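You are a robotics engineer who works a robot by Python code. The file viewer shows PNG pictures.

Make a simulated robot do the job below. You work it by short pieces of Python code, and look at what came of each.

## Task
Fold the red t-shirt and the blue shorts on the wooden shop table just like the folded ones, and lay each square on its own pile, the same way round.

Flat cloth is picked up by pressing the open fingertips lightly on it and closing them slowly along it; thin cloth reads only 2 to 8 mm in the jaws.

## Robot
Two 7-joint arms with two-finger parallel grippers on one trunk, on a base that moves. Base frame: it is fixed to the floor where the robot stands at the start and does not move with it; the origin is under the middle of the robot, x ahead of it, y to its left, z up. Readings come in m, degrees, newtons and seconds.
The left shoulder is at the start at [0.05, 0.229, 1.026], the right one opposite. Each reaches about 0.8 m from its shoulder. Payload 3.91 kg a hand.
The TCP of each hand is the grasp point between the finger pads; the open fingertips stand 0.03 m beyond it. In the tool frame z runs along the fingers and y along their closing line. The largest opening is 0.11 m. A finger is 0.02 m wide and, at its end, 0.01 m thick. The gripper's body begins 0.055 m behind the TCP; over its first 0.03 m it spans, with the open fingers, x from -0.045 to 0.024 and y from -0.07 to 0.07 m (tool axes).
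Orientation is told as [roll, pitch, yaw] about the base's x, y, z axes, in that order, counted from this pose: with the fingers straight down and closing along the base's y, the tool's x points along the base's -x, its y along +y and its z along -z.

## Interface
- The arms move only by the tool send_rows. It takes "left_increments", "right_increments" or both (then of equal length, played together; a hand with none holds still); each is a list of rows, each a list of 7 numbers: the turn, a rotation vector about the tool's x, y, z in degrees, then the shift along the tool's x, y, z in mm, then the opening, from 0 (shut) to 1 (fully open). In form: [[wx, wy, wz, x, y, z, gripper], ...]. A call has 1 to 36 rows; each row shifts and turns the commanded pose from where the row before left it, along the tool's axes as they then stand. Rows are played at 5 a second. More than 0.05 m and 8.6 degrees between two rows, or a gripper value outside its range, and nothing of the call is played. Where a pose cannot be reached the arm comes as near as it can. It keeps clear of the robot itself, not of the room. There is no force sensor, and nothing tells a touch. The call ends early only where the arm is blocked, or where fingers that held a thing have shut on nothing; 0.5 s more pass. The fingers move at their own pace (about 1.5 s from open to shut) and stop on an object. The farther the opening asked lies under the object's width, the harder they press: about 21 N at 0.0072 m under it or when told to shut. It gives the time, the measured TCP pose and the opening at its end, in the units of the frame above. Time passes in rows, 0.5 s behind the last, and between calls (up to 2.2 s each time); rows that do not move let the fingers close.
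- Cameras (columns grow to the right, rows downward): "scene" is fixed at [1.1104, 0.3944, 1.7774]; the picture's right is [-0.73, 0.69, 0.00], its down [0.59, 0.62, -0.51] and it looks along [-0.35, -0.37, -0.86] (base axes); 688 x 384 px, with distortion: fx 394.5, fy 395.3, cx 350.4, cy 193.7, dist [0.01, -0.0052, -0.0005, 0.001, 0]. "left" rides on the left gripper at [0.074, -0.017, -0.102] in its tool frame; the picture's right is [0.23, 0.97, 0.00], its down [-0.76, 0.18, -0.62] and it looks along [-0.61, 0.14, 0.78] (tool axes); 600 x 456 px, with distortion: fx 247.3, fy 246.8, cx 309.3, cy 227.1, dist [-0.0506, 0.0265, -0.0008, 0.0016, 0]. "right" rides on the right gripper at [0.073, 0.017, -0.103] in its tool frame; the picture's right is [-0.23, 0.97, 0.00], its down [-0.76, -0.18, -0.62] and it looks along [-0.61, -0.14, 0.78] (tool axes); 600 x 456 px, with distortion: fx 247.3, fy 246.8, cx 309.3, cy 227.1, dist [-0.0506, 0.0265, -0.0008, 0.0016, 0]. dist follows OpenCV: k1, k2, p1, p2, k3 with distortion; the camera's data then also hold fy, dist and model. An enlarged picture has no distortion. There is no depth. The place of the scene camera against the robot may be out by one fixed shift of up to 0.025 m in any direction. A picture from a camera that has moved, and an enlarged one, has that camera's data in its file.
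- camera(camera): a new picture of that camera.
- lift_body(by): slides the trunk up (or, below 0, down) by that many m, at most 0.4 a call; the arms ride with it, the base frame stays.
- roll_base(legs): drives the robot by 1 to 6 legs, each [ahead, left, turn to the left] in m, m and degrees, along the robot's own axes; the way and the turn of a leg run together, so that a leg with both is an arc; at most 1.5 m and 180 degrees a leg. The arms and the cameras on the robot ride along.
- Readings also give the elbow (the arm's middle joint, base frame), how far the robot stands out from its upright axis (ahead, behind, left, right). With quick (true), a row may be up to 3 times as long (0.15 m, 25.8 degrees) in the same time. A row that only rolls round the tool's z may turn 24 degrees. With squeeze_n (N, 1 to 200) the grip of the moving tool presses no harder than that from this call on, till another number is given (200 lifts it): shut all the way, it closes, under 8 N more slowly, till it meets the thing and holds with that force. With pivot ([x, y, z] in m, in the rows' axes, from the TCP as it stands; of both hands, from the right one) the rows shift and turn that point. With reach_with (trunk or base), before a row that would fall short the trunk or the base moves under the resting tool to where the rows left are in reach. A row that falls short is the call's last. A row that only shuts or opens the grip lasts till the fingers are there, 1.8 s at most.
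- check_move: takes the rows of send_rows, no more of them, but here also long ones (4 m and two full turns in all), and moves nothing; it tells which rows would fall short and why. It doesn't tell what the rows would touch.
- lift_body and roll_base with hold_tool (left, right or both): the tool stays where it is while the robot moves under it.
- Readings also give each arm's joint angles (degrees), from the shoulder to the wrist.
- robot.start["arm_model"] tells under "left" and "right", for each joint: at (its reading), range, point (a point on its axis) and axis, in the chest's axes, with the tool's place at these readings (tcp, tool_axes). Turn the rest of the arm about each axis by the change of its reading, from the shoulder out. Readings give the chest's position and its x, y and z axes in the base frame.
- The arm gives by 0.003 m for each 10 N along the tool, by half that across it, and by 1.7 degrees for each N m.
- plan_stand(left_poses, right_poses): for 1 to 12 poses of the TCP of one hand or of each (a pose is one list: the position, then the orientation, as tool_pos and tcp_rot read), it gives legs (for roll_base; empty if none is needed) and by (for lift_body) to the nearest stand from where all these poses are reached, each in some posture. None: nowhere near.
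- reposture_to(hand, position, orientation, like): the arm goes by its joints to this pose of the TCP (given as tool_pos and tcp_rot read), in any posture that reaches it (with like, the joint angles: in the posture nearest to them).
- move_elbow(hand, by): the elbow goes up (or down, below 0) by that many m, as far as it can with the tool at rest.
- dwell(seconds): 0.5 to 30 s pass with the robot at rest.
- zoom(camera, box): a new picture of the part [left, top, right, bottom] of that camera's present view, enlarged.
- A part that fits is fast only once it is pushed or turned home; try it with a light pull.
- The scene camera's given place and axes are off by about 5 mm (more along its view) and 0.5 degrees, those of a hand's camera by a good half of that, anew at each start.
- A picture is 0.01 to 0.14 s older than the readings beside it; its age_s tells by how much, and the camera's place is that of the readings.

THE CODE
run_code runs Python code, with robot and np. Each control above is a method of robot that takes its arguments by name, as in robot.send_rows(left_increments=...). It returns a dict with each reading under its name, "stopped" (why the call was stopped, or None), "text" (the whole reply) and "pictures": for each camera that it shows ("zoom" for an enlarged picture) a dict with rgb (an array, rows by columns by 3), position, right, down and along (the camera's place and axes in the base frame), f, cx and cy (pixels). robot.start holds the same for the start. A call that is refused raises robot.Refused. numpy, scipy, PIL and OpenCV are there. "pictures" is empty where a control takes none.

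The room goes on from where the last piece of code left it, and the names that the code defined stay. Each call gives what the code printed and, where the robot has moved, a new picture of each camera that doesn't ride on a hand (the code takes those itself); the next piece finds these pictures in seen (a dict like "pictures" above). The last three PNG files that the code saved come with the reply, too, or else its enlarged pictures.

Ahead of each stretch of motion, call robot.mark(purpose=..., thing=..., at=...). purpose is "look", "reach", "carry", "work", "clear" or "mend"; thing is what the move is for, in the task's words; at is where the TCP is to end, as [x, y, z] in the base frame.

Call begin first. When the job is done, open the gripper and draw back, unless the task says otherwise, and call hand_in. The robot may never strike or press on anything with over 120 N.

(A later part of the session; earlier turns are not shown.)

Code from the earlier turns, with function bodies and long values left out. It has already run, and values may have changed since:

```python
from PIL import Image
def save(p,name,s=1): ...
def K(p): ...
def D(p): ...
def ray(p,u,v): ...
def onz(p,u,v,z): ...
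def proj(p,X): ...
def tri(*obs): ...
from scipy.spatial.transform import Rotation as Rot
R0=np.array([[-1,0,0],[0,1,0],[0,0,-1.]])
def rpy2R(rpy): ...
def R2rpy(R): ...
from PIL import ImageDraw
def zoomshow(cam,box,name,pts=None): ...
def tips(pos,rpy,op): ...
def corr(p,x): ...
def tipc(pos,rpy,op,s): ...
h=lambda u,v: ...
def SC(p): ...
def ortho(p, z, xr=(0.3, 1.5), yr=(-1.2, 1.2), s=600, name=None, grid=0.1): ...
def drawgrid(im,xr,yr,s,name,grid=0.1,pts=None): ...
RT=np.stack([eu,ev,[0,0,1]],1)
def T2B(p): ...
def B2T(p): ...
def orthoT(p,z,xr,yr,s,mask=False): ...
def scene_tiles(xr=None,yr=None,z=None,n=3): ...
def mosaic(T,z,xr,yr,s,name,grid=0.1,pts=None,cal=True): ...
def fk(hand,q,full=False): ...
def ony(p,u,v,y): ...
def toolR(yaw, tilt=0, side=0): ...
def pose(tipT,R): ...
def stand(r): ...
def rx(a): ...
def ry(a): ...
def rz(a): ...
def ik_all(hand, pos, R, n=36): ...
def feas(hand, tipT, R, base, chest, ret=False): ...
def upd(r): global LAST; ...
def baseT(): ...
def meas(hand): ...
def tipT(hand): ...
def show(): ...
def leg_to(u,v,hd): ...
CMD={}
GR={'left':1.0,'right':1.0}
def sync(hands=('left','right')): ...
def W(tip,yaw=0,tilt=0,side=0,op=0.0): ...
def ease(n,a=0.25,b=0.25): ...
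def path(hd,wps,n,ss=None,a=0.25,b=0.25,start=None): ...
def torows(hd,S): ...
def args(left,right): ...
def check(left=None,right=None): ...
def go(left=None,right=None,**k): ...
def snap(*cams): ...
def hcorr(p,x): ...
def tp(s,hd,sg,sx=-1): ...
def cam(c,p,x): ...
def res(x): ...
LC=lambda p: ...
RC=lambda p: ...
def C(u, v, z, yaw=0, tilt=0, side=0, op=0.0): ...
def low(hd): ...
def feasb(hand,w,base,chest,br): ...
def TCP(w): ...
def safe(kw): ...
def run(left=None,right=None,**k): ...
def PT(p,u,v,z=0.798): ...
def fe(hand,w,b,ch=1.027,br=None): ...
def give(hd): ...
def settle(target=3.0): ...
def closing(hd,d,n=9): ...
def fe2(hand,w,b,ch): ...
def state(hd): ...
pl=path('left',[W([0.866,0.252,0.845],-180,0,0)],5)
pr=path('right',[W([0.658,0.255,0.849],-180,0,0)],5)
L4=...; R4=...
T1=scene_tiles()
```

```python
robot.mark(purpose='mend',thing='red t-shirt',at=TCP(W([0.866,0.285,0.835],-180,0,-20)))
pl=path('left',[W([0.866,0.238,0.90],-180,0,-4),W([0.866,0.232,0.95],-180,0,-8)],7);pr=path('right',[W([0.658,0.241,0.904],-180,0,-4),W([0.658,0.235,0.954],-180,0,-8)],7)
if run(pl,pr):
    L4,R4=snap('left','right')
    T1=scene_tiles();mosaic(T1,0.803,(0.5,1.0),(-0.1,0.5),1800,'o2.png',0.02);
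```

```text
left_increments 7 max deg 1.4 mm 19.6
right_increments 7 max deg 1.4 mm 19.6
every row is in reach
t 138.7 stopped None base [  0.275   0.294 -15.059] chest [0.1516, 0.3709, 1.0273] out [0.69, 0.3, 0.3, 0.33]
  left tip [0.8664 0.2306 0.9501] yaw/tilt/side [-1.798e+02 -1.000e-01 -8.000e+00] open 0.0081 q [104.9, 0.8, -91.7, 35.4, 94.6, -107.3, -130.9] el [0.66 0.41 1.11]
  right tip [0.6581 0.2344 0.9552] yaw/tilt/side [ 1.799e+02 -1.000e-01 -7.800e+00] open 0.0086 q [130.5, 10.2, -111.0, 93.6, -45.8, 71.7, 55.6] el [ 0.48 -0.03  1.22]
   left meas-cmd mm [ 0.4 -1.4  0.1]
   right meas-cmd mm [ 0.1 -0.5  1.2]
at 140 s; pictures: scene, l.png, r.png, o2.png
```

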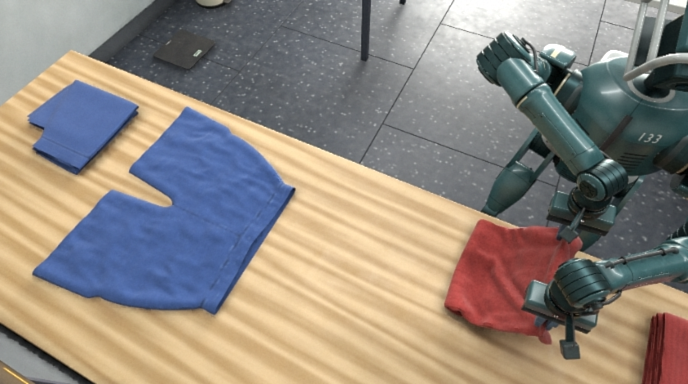

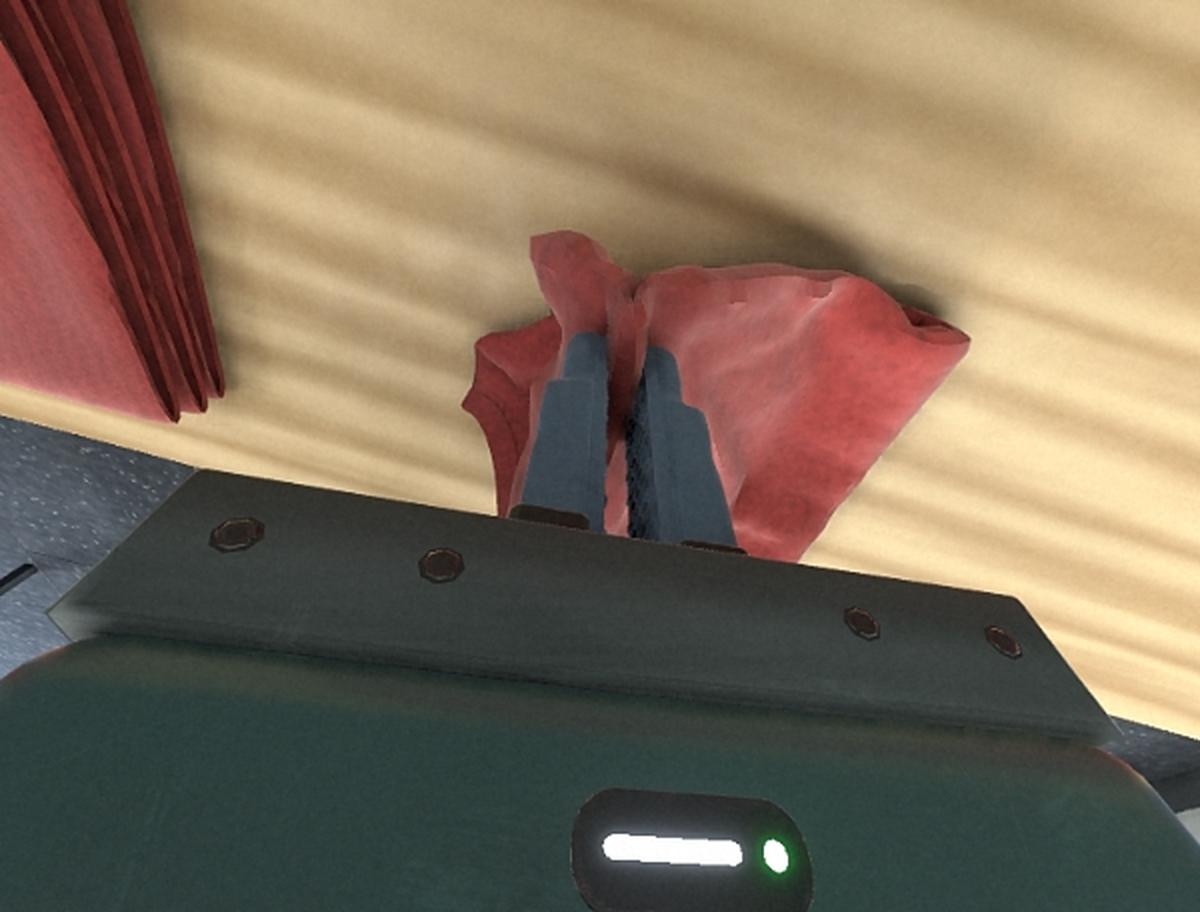

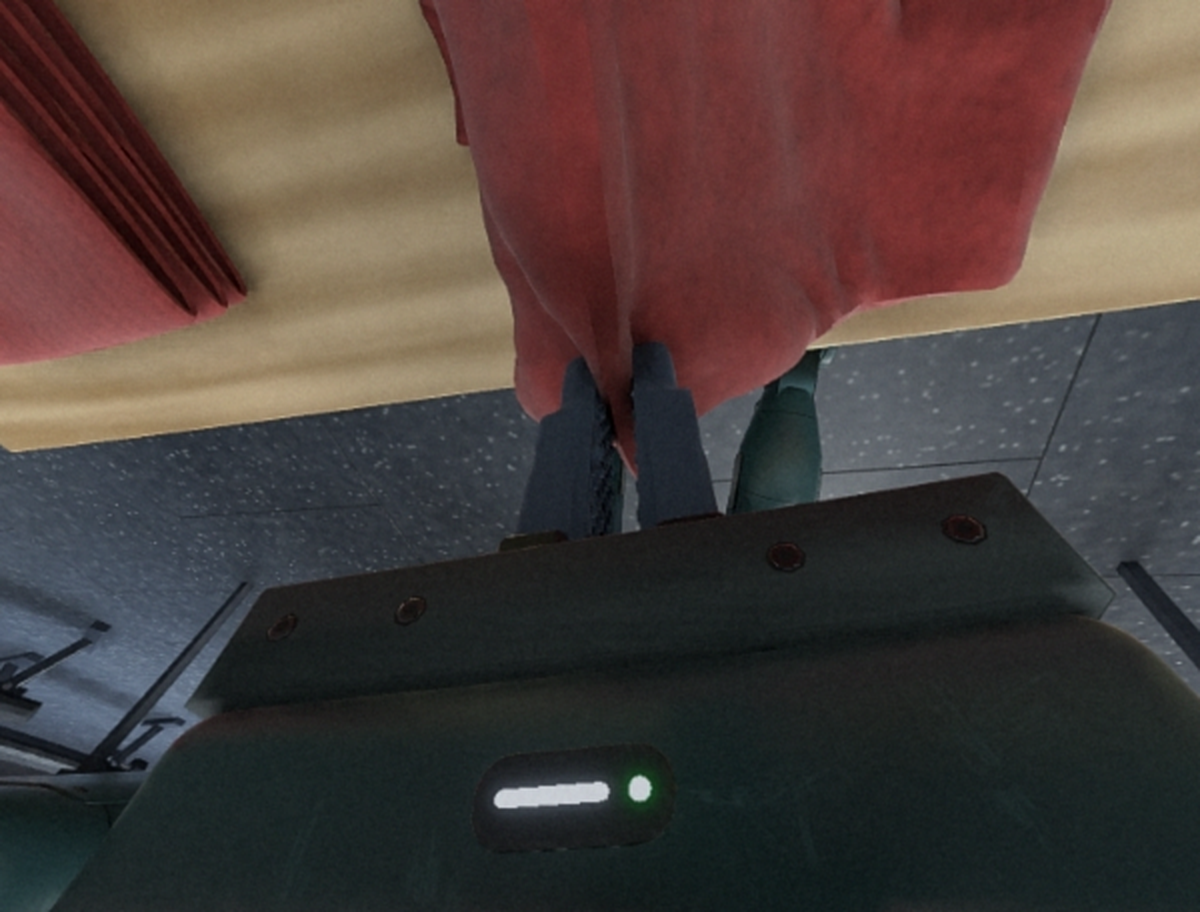

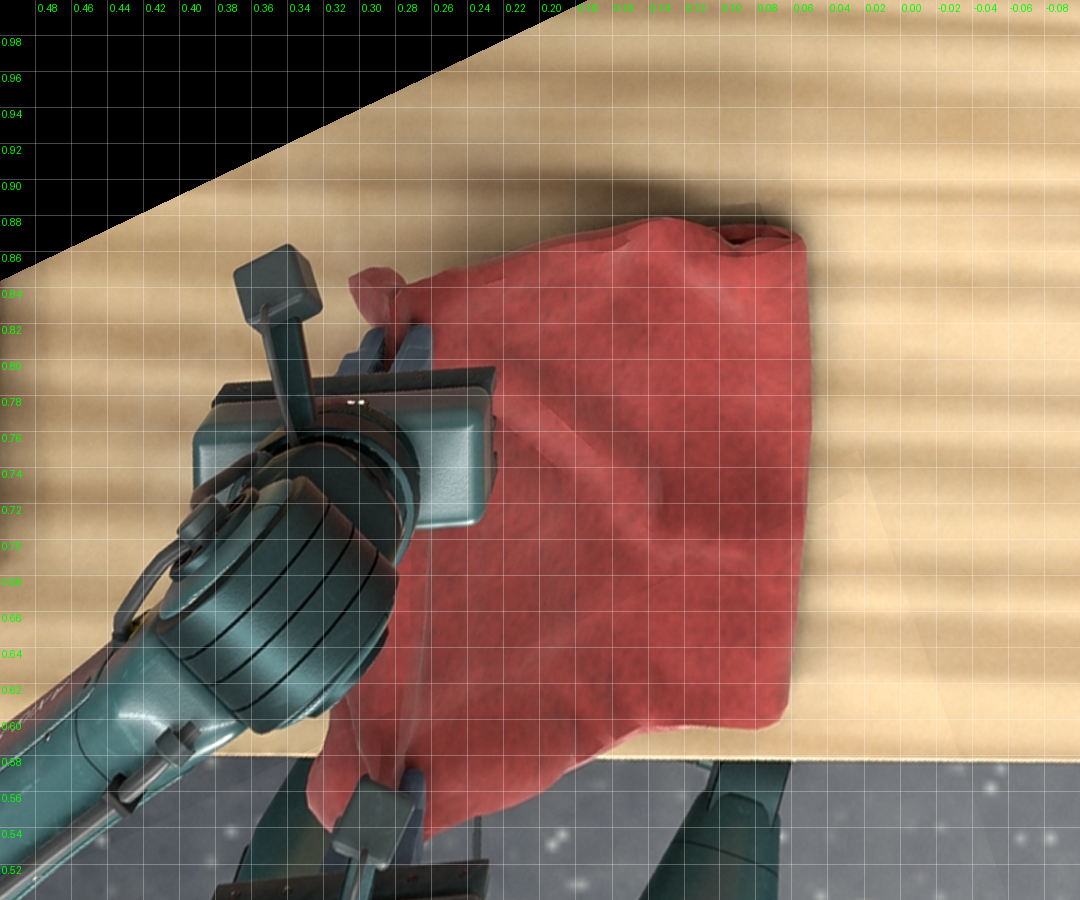

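```python
show()
```

```text
t 138.7 stopped None base [  0.275   0.294 -15.059] chest [0.1516, 0.3709, 1.0273] out [0.69, 0.3, 0.3, 0.33]
  left tip [0.8664 0.2306 0.9501] yaw/tilt/side [-1.798e+02 -1.000e-01 -8.000e+00] open 0.0081 q [104.9, 0.8, -91.7, 35.4, 94.6, -107.3, -130.9] el [0.66 0.41 1.11]
  right tip [0.6581 0.2344 0.9552] yaw/tilt/side [ 1.799e+02 -1.000e-01 -7.800e+00] open 0.0086 q [130.5, 10.2, -111.0, 93.6, -45.8, 71.7, 55.6] el [ 0.48 -0.03  1.22]
at 140 s; pictures: none, as the robot has not moved
```

```python
L5,R5=snap('left','right')
S5=robot.camera(camera='scene')['pictures']['scene'];save(S5,'s.png',2)
```

```text
at 140 s; pictures: l.png, r.png, s.png
```

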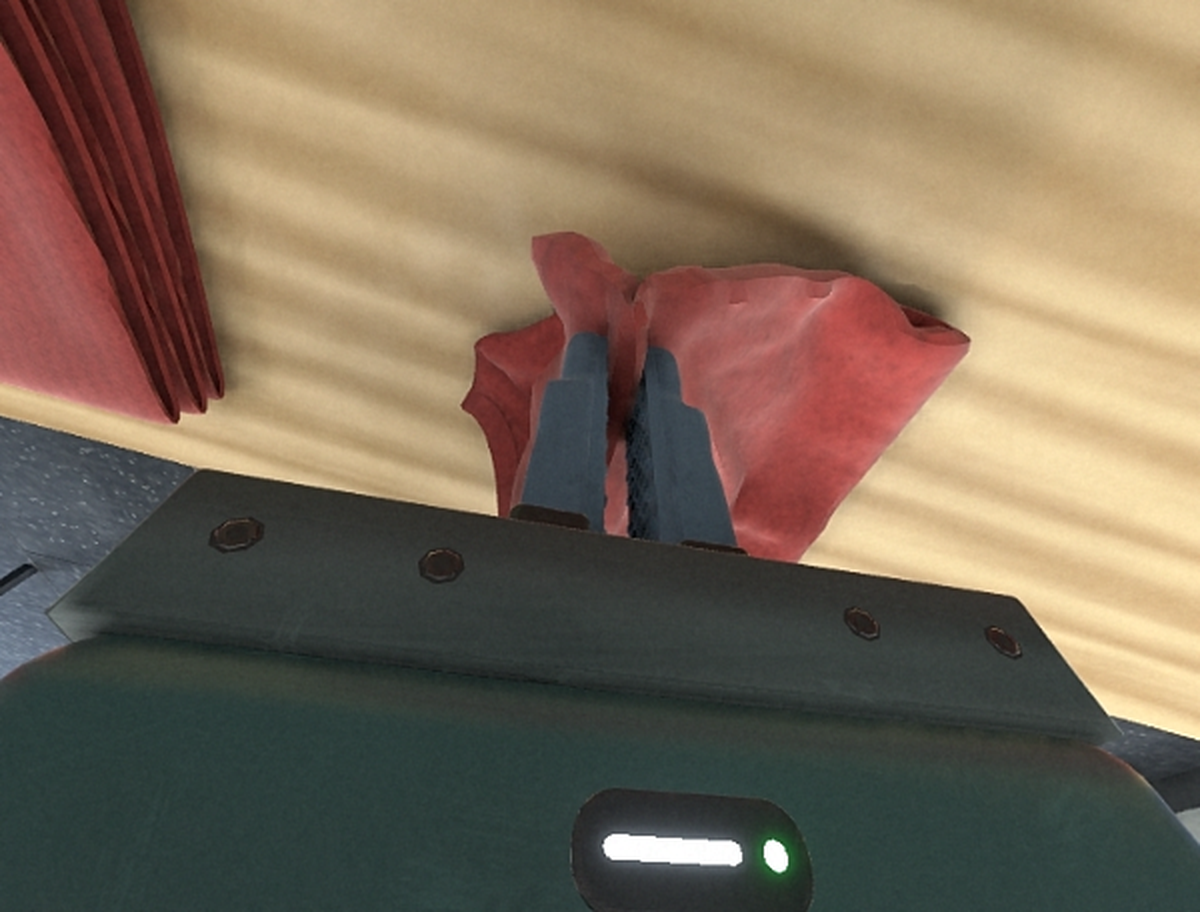

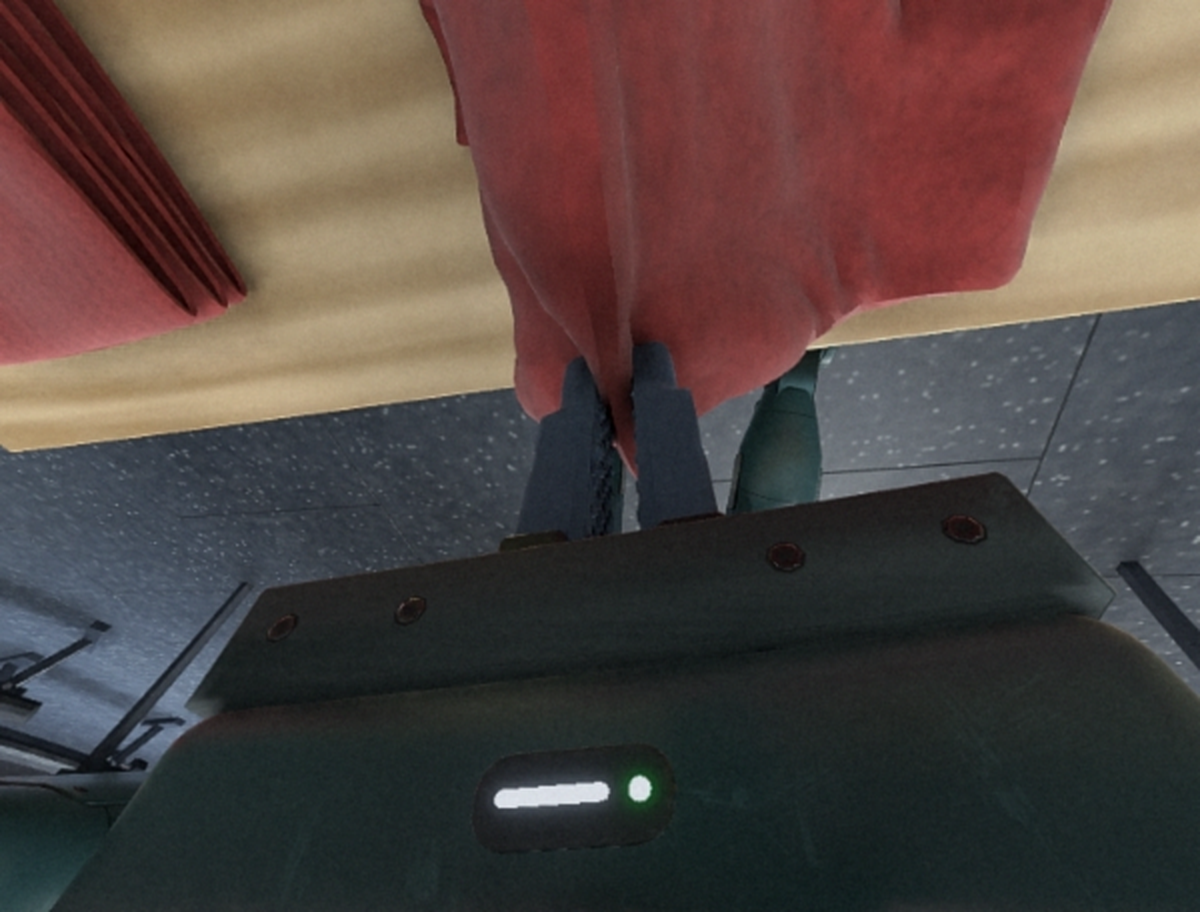

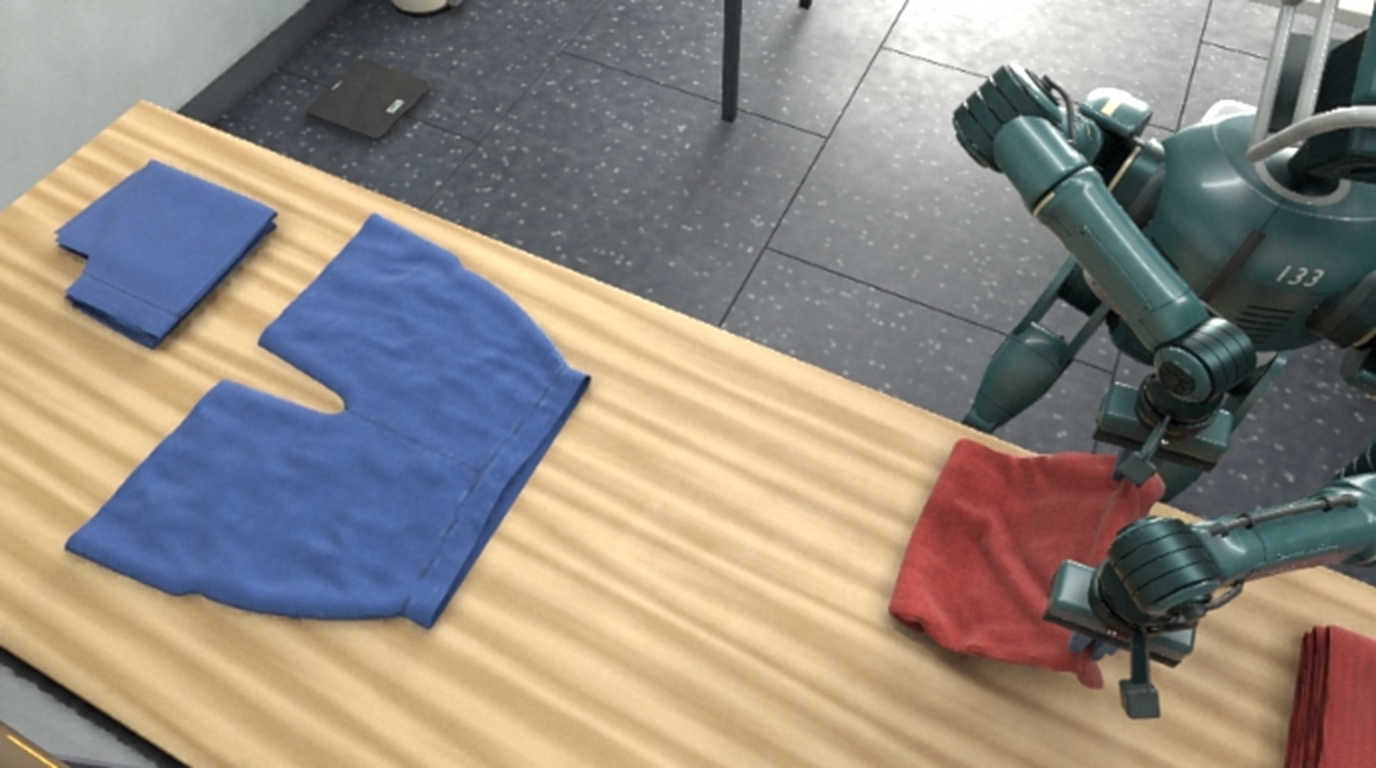

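```python
for z in(0.800,0.81):
    print(z,'collar tip',PT(LC(L5),462,405,z),'shoulder',PT(LC(L5),476,343,z),'nose far',PT(LC(L5),968,345,z), 'collar',PT(LC(L5),497,515,z))
    print('R',PT(RC(R5),460,143,z),PT(RC(R5),420,0,z),PT(RC(R5),1015,280,z),PT(RC(R5),1110,0,z))
zl=zoomshow('left',[200,90,400,290],'zl.png')
zr=zoomshow('right',[180,0,440,260],'zr.png')
zs=zoomshow('scene',[430,200,610,360],'zs.png')
```

```text
0.8 collar tip [0.7259 0.3301 0.8   ] shoulder [0.7767 0.3229 0.8   ] nose far [0.8598 0.0444 0.8   ] collar [0.6256 0.2967 0.8   ]
R [0.72   0.3254 0.8   ] [0.7752 0.3198 0.8   ] [0.5968 0.0495 0.8   ] [0.7056 0.0459 0.8   ]
0.81 collar tip [0.7334 0.3265 0.81  ] shoulder [0.7823 0.3195 0.81  ] nose far [0.8625 0.051  0.81  ] collar [0.6367 0.2943 0.81  ]
R [0.7204 0.3209 0.81  ] [0.7736 0.3155 0.81  ] [0.6015 0.0547 0.81  ] [0.7065 0.0513 0.81  ]
at 140 s; pictures: zl.png, zr.png, zs.png
```

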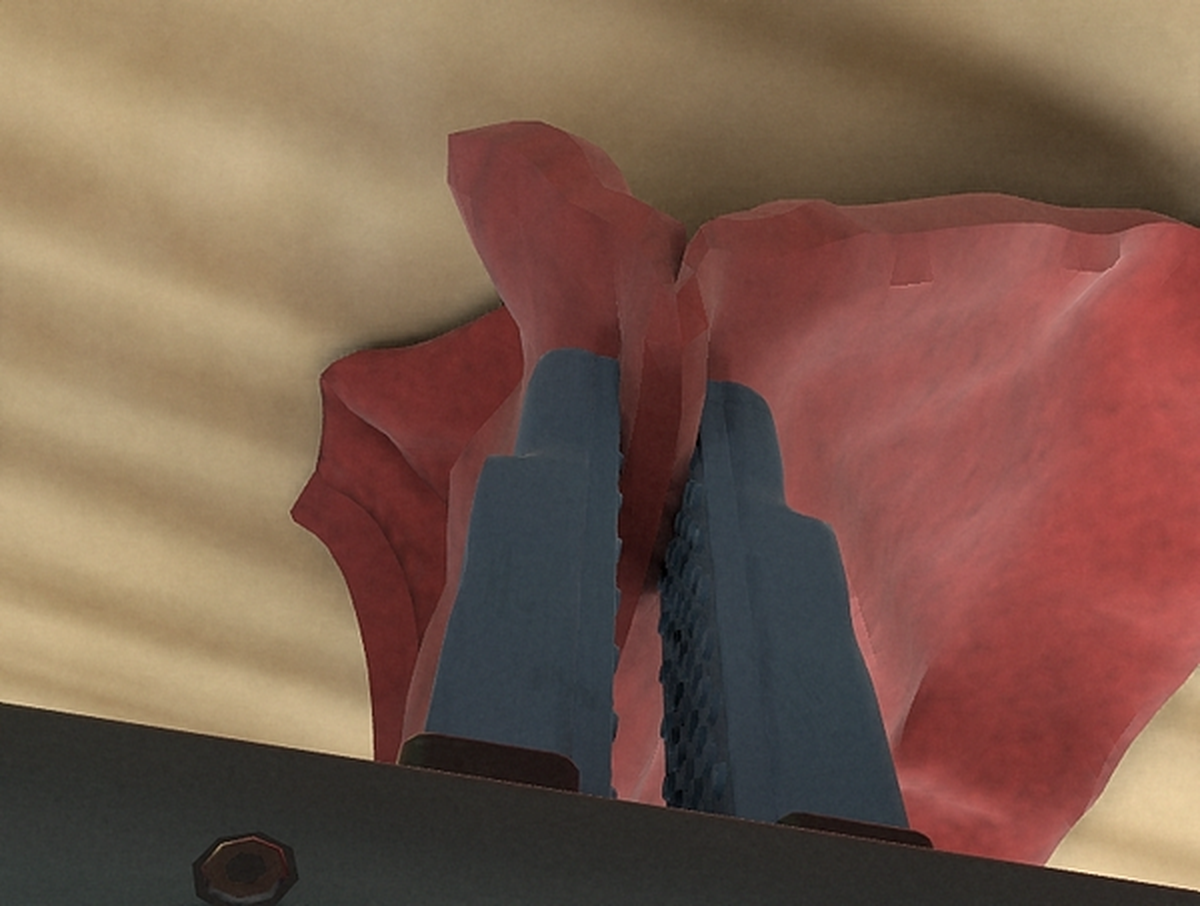

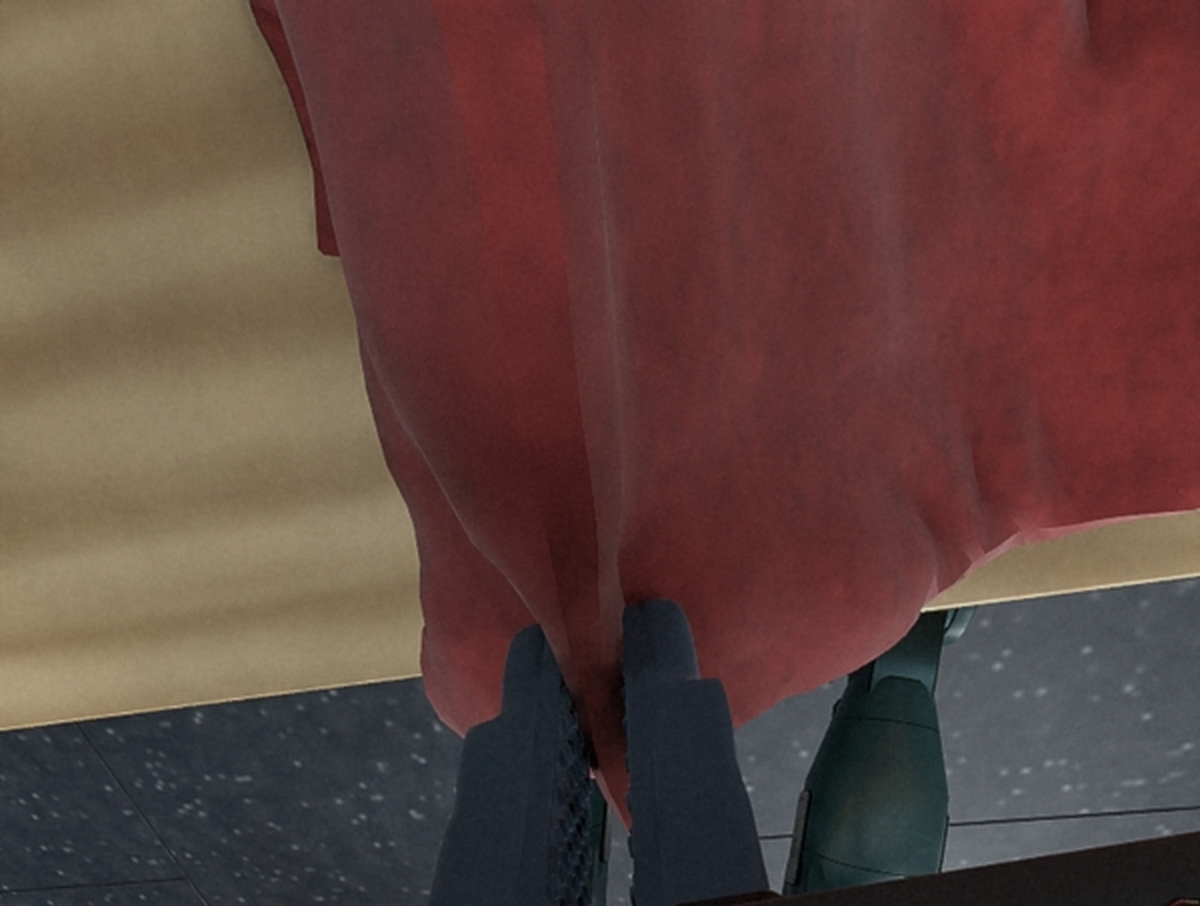

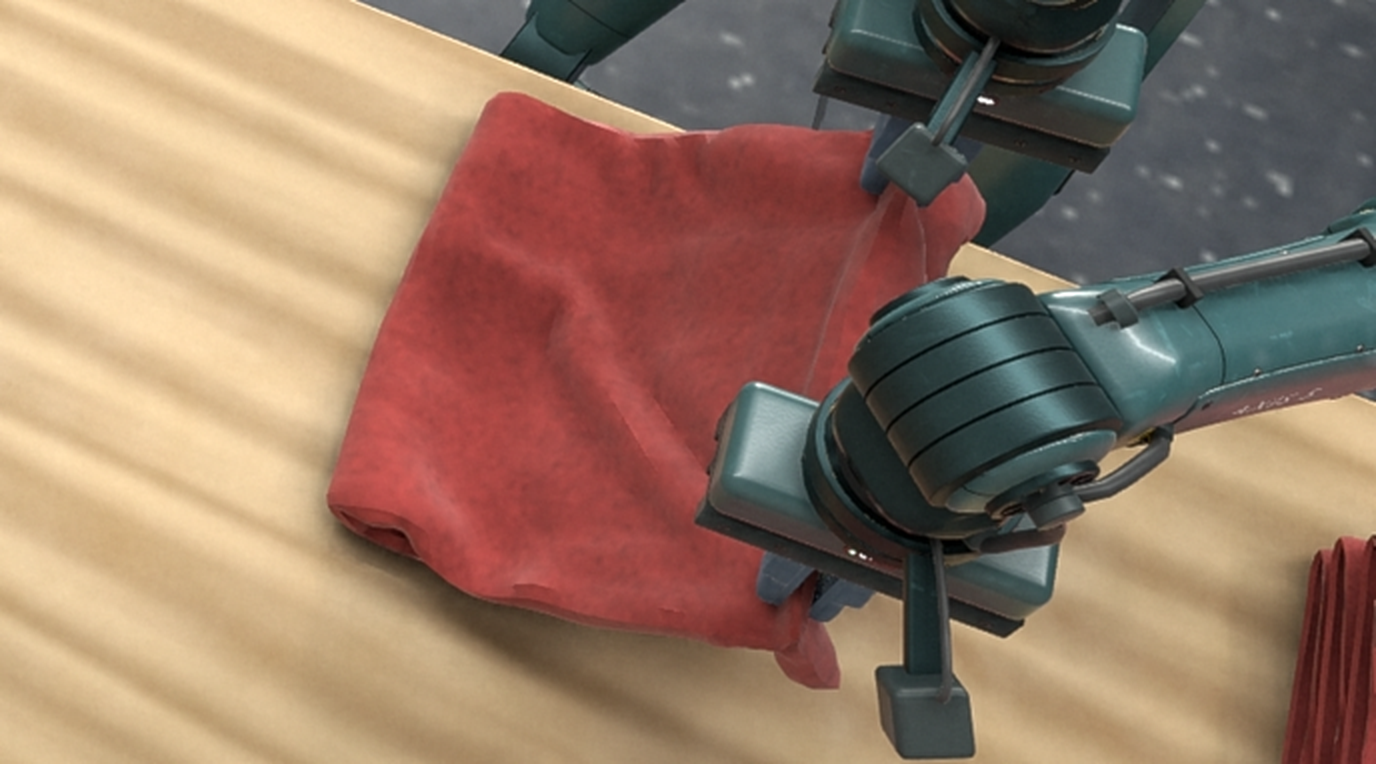

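```python
import os,glob,time
print(os.getcwd())
fs=sorted(glob.glob('*.png'),key=os.path.getmtime);print(fs)
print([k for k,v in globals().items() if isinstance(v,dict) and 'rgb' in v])
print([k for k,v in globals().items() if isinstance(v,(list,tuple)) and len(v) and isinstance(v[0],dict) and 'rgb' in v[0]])
print(tri((LC(L5),*h(462,405)),(RC(R5),*h(460,143))))
X,e=tri((LC(L5),*h(462,405)),(RC(R5),*h(460,143)));print(B2T(X),e)
```

```text
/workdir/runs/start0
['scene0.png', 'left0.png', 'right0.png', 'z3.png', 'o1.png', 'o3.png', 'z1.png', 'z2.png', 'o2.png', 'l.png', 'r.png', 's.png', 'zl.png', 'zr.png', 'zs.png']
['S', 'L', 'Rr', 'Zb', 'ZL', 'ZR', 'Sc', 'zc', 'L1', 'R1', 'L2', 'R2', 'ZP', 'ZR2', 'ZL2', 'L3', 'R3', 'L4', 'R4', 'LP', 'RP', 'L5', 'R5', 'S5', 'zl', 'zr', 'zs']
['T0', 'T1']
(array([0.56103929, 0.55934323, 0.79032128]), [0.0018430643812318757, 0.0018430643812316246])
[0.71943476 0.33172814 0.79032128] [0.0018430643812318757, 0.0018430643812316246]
at 140 s; pictures: none, as the robot has not moved
```

```python
names=['S','L','Rr','Sc','zc','L1','R1','L2','R2','ZP','ZR2','ZL2','L3','R3','L4','R4','LP','RP','ZL','ZR']
Wd,Hd=400,300
sheet=Image.new('RGB',(Wd*4,Hd*5))
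for i,n in enumerate(names):
    im=Image.fromarray(globals()[n]['rgb'].astype(np.uint8)).resize((Wd,Hd));ImageDraw.Draw(im).text((5,5),n,fill=(255,255,0));sheet.paste(im,((i%4)*Wd,(i//4)*Hd))
sheet.save('sheet.png')
```

```text
at 140 s; pictures: sheet.png
```

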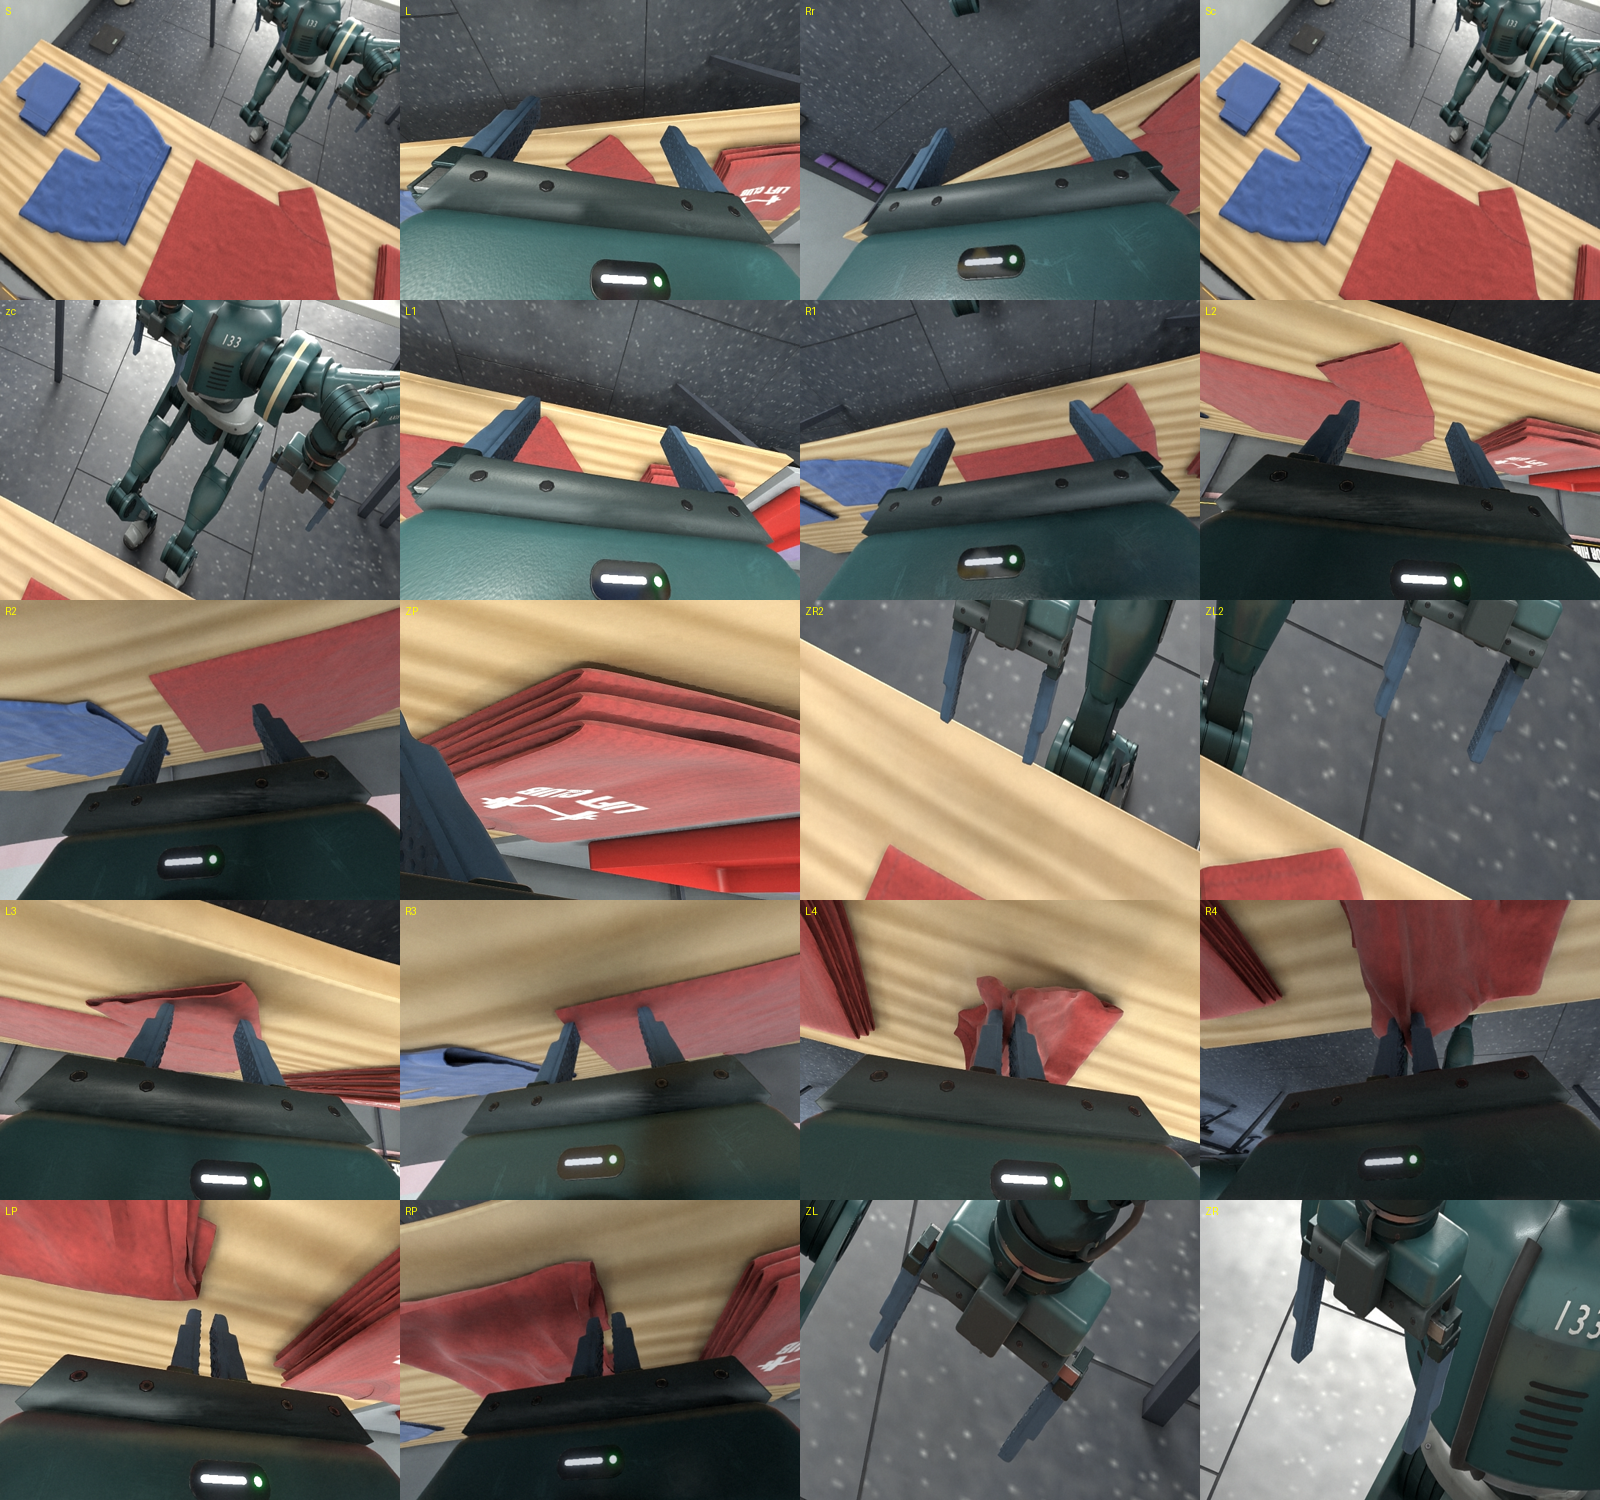

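View /workdir/runs/start0/o1.png

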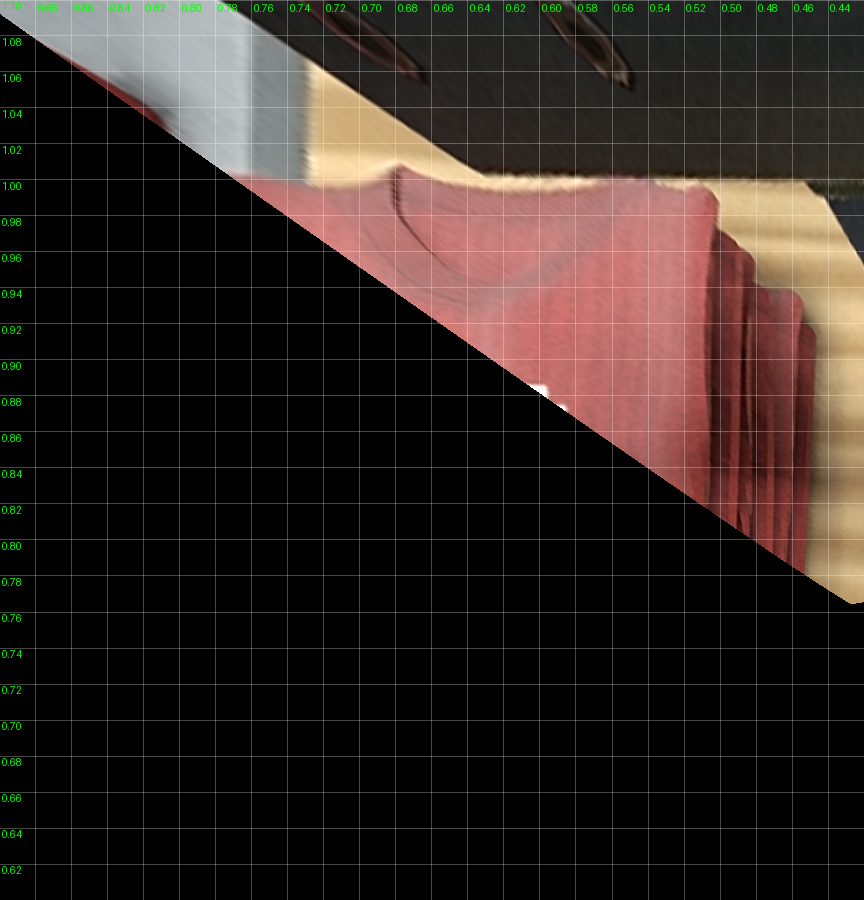

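View /workdir/runs/start0/scene0.png

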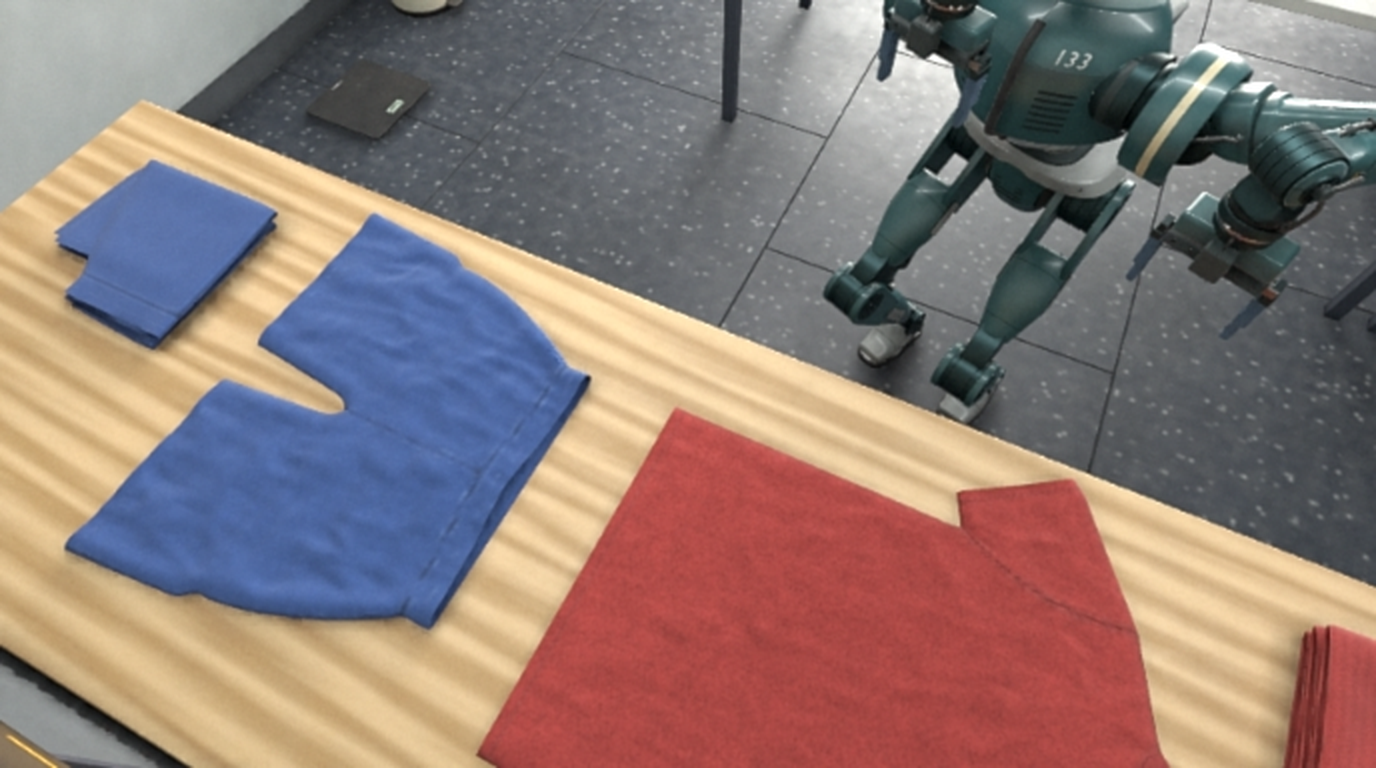

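```python
wl=[W([0.853,0.262,0.905],-180,0,-20,0),W([0.840,0.285,0.850],-180,0,-24,0),W([0.833,0.292,0.803],-180,0,-4,0)]
wr=[W([0.645,0.265,0.910],-180,0,-20,0),W([0.633,0.287,0.857],-180,0,-24,0),W([0.627,0.293,0.812],-180,0,-4,0)]
print(state('left'),state('right'))
b=baseT()
for a,c in zip(wl,wr): print(fe2('left',a,b,1.027),fe2('right',c,b,1.027))
pl=path('left',wl,13,ss=[0.33,0.66,1]);pr=path('right',wr,13,ss=[0.33,0.66,1])
_=check(pl,pr)
```

```text
[   0.866    0.232    0.95  -180.      -0.      -8.       0.   ] [   0.658    0.235    0.954 -180.      -0.      -8.       0.   ]
(16, [113, 1, -124, 48, 117, -99, -127]) (40, [107, 17, -92, 103, -66, 71, 69])
(20, [110, 4, -126, 59, 114, -94, -121]) (37, [92, 17, -86, 107, -81, 70, 74])
(31, [105, 23, -116, 76, 107, -78, -117]) (25, [92, 3, -91, 100, -88, 85, 82])
left_increments 13 max deg 6.5 mm 18.3
right_increments 13 max deg 6.5 mm 17.5
every row is in reach
at 140 s; pictures: scene
```

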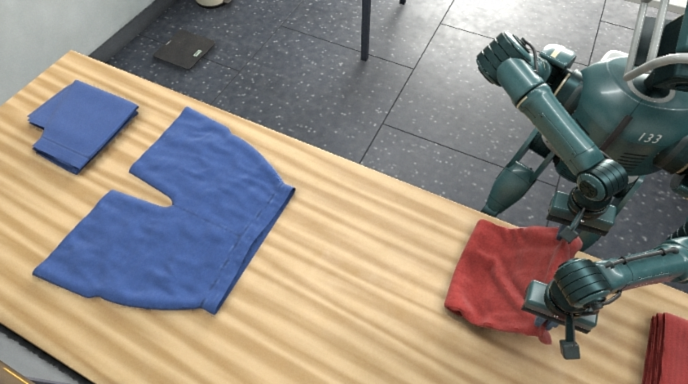

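```python
robot.mark(purpose='mend',thing='red t-shirt',at=[float(x) for x in TCP(wl[-1])])
run(pl,pr);print(give('left'),give('right'))
L6,R6=snap('left','right')
zs=zoomshow('scene',[430,200,610,360],'zs.png')
```

```text
left_increments 13 max deg 6.5 mm 18.3
right_increments 13 max deg 6.5 mm 17.5
every row is in reach
t 142.8 stopped None base [  0.275   0.294 -15.059] chest [0.1514, 0.3707, 1.0269] out [0.64, 0.3, 0.41, 0.3]
  left tip [0.8324 0.2902 0.8033] yaw/tilt/side [179.9  -0.   -4.1] open 0.0075 q [94.5, 24.1, -98.3, 74.2, 94.0, -88.6, -115.6] el [0.69 0.54 1.05]
  right tip [0.6274 0.2921 0.8141] yaw/tilt/side [-180.    -0.2   -3.9] open 0.0083 q [123.1, -5.2, -119.7, 99.3, -55.3, 53.5, 69.9] el [0.53 0.04 1.19]
   left meas-cmd mm [-0.6 -1.8  0.3]
   right meas-cmd mm [ 0.3 -0.8  2.1]
0.2730784922052587 2.0730784922051715
at 143 s; pictures: scene, l.png, r.png, zs.png
```

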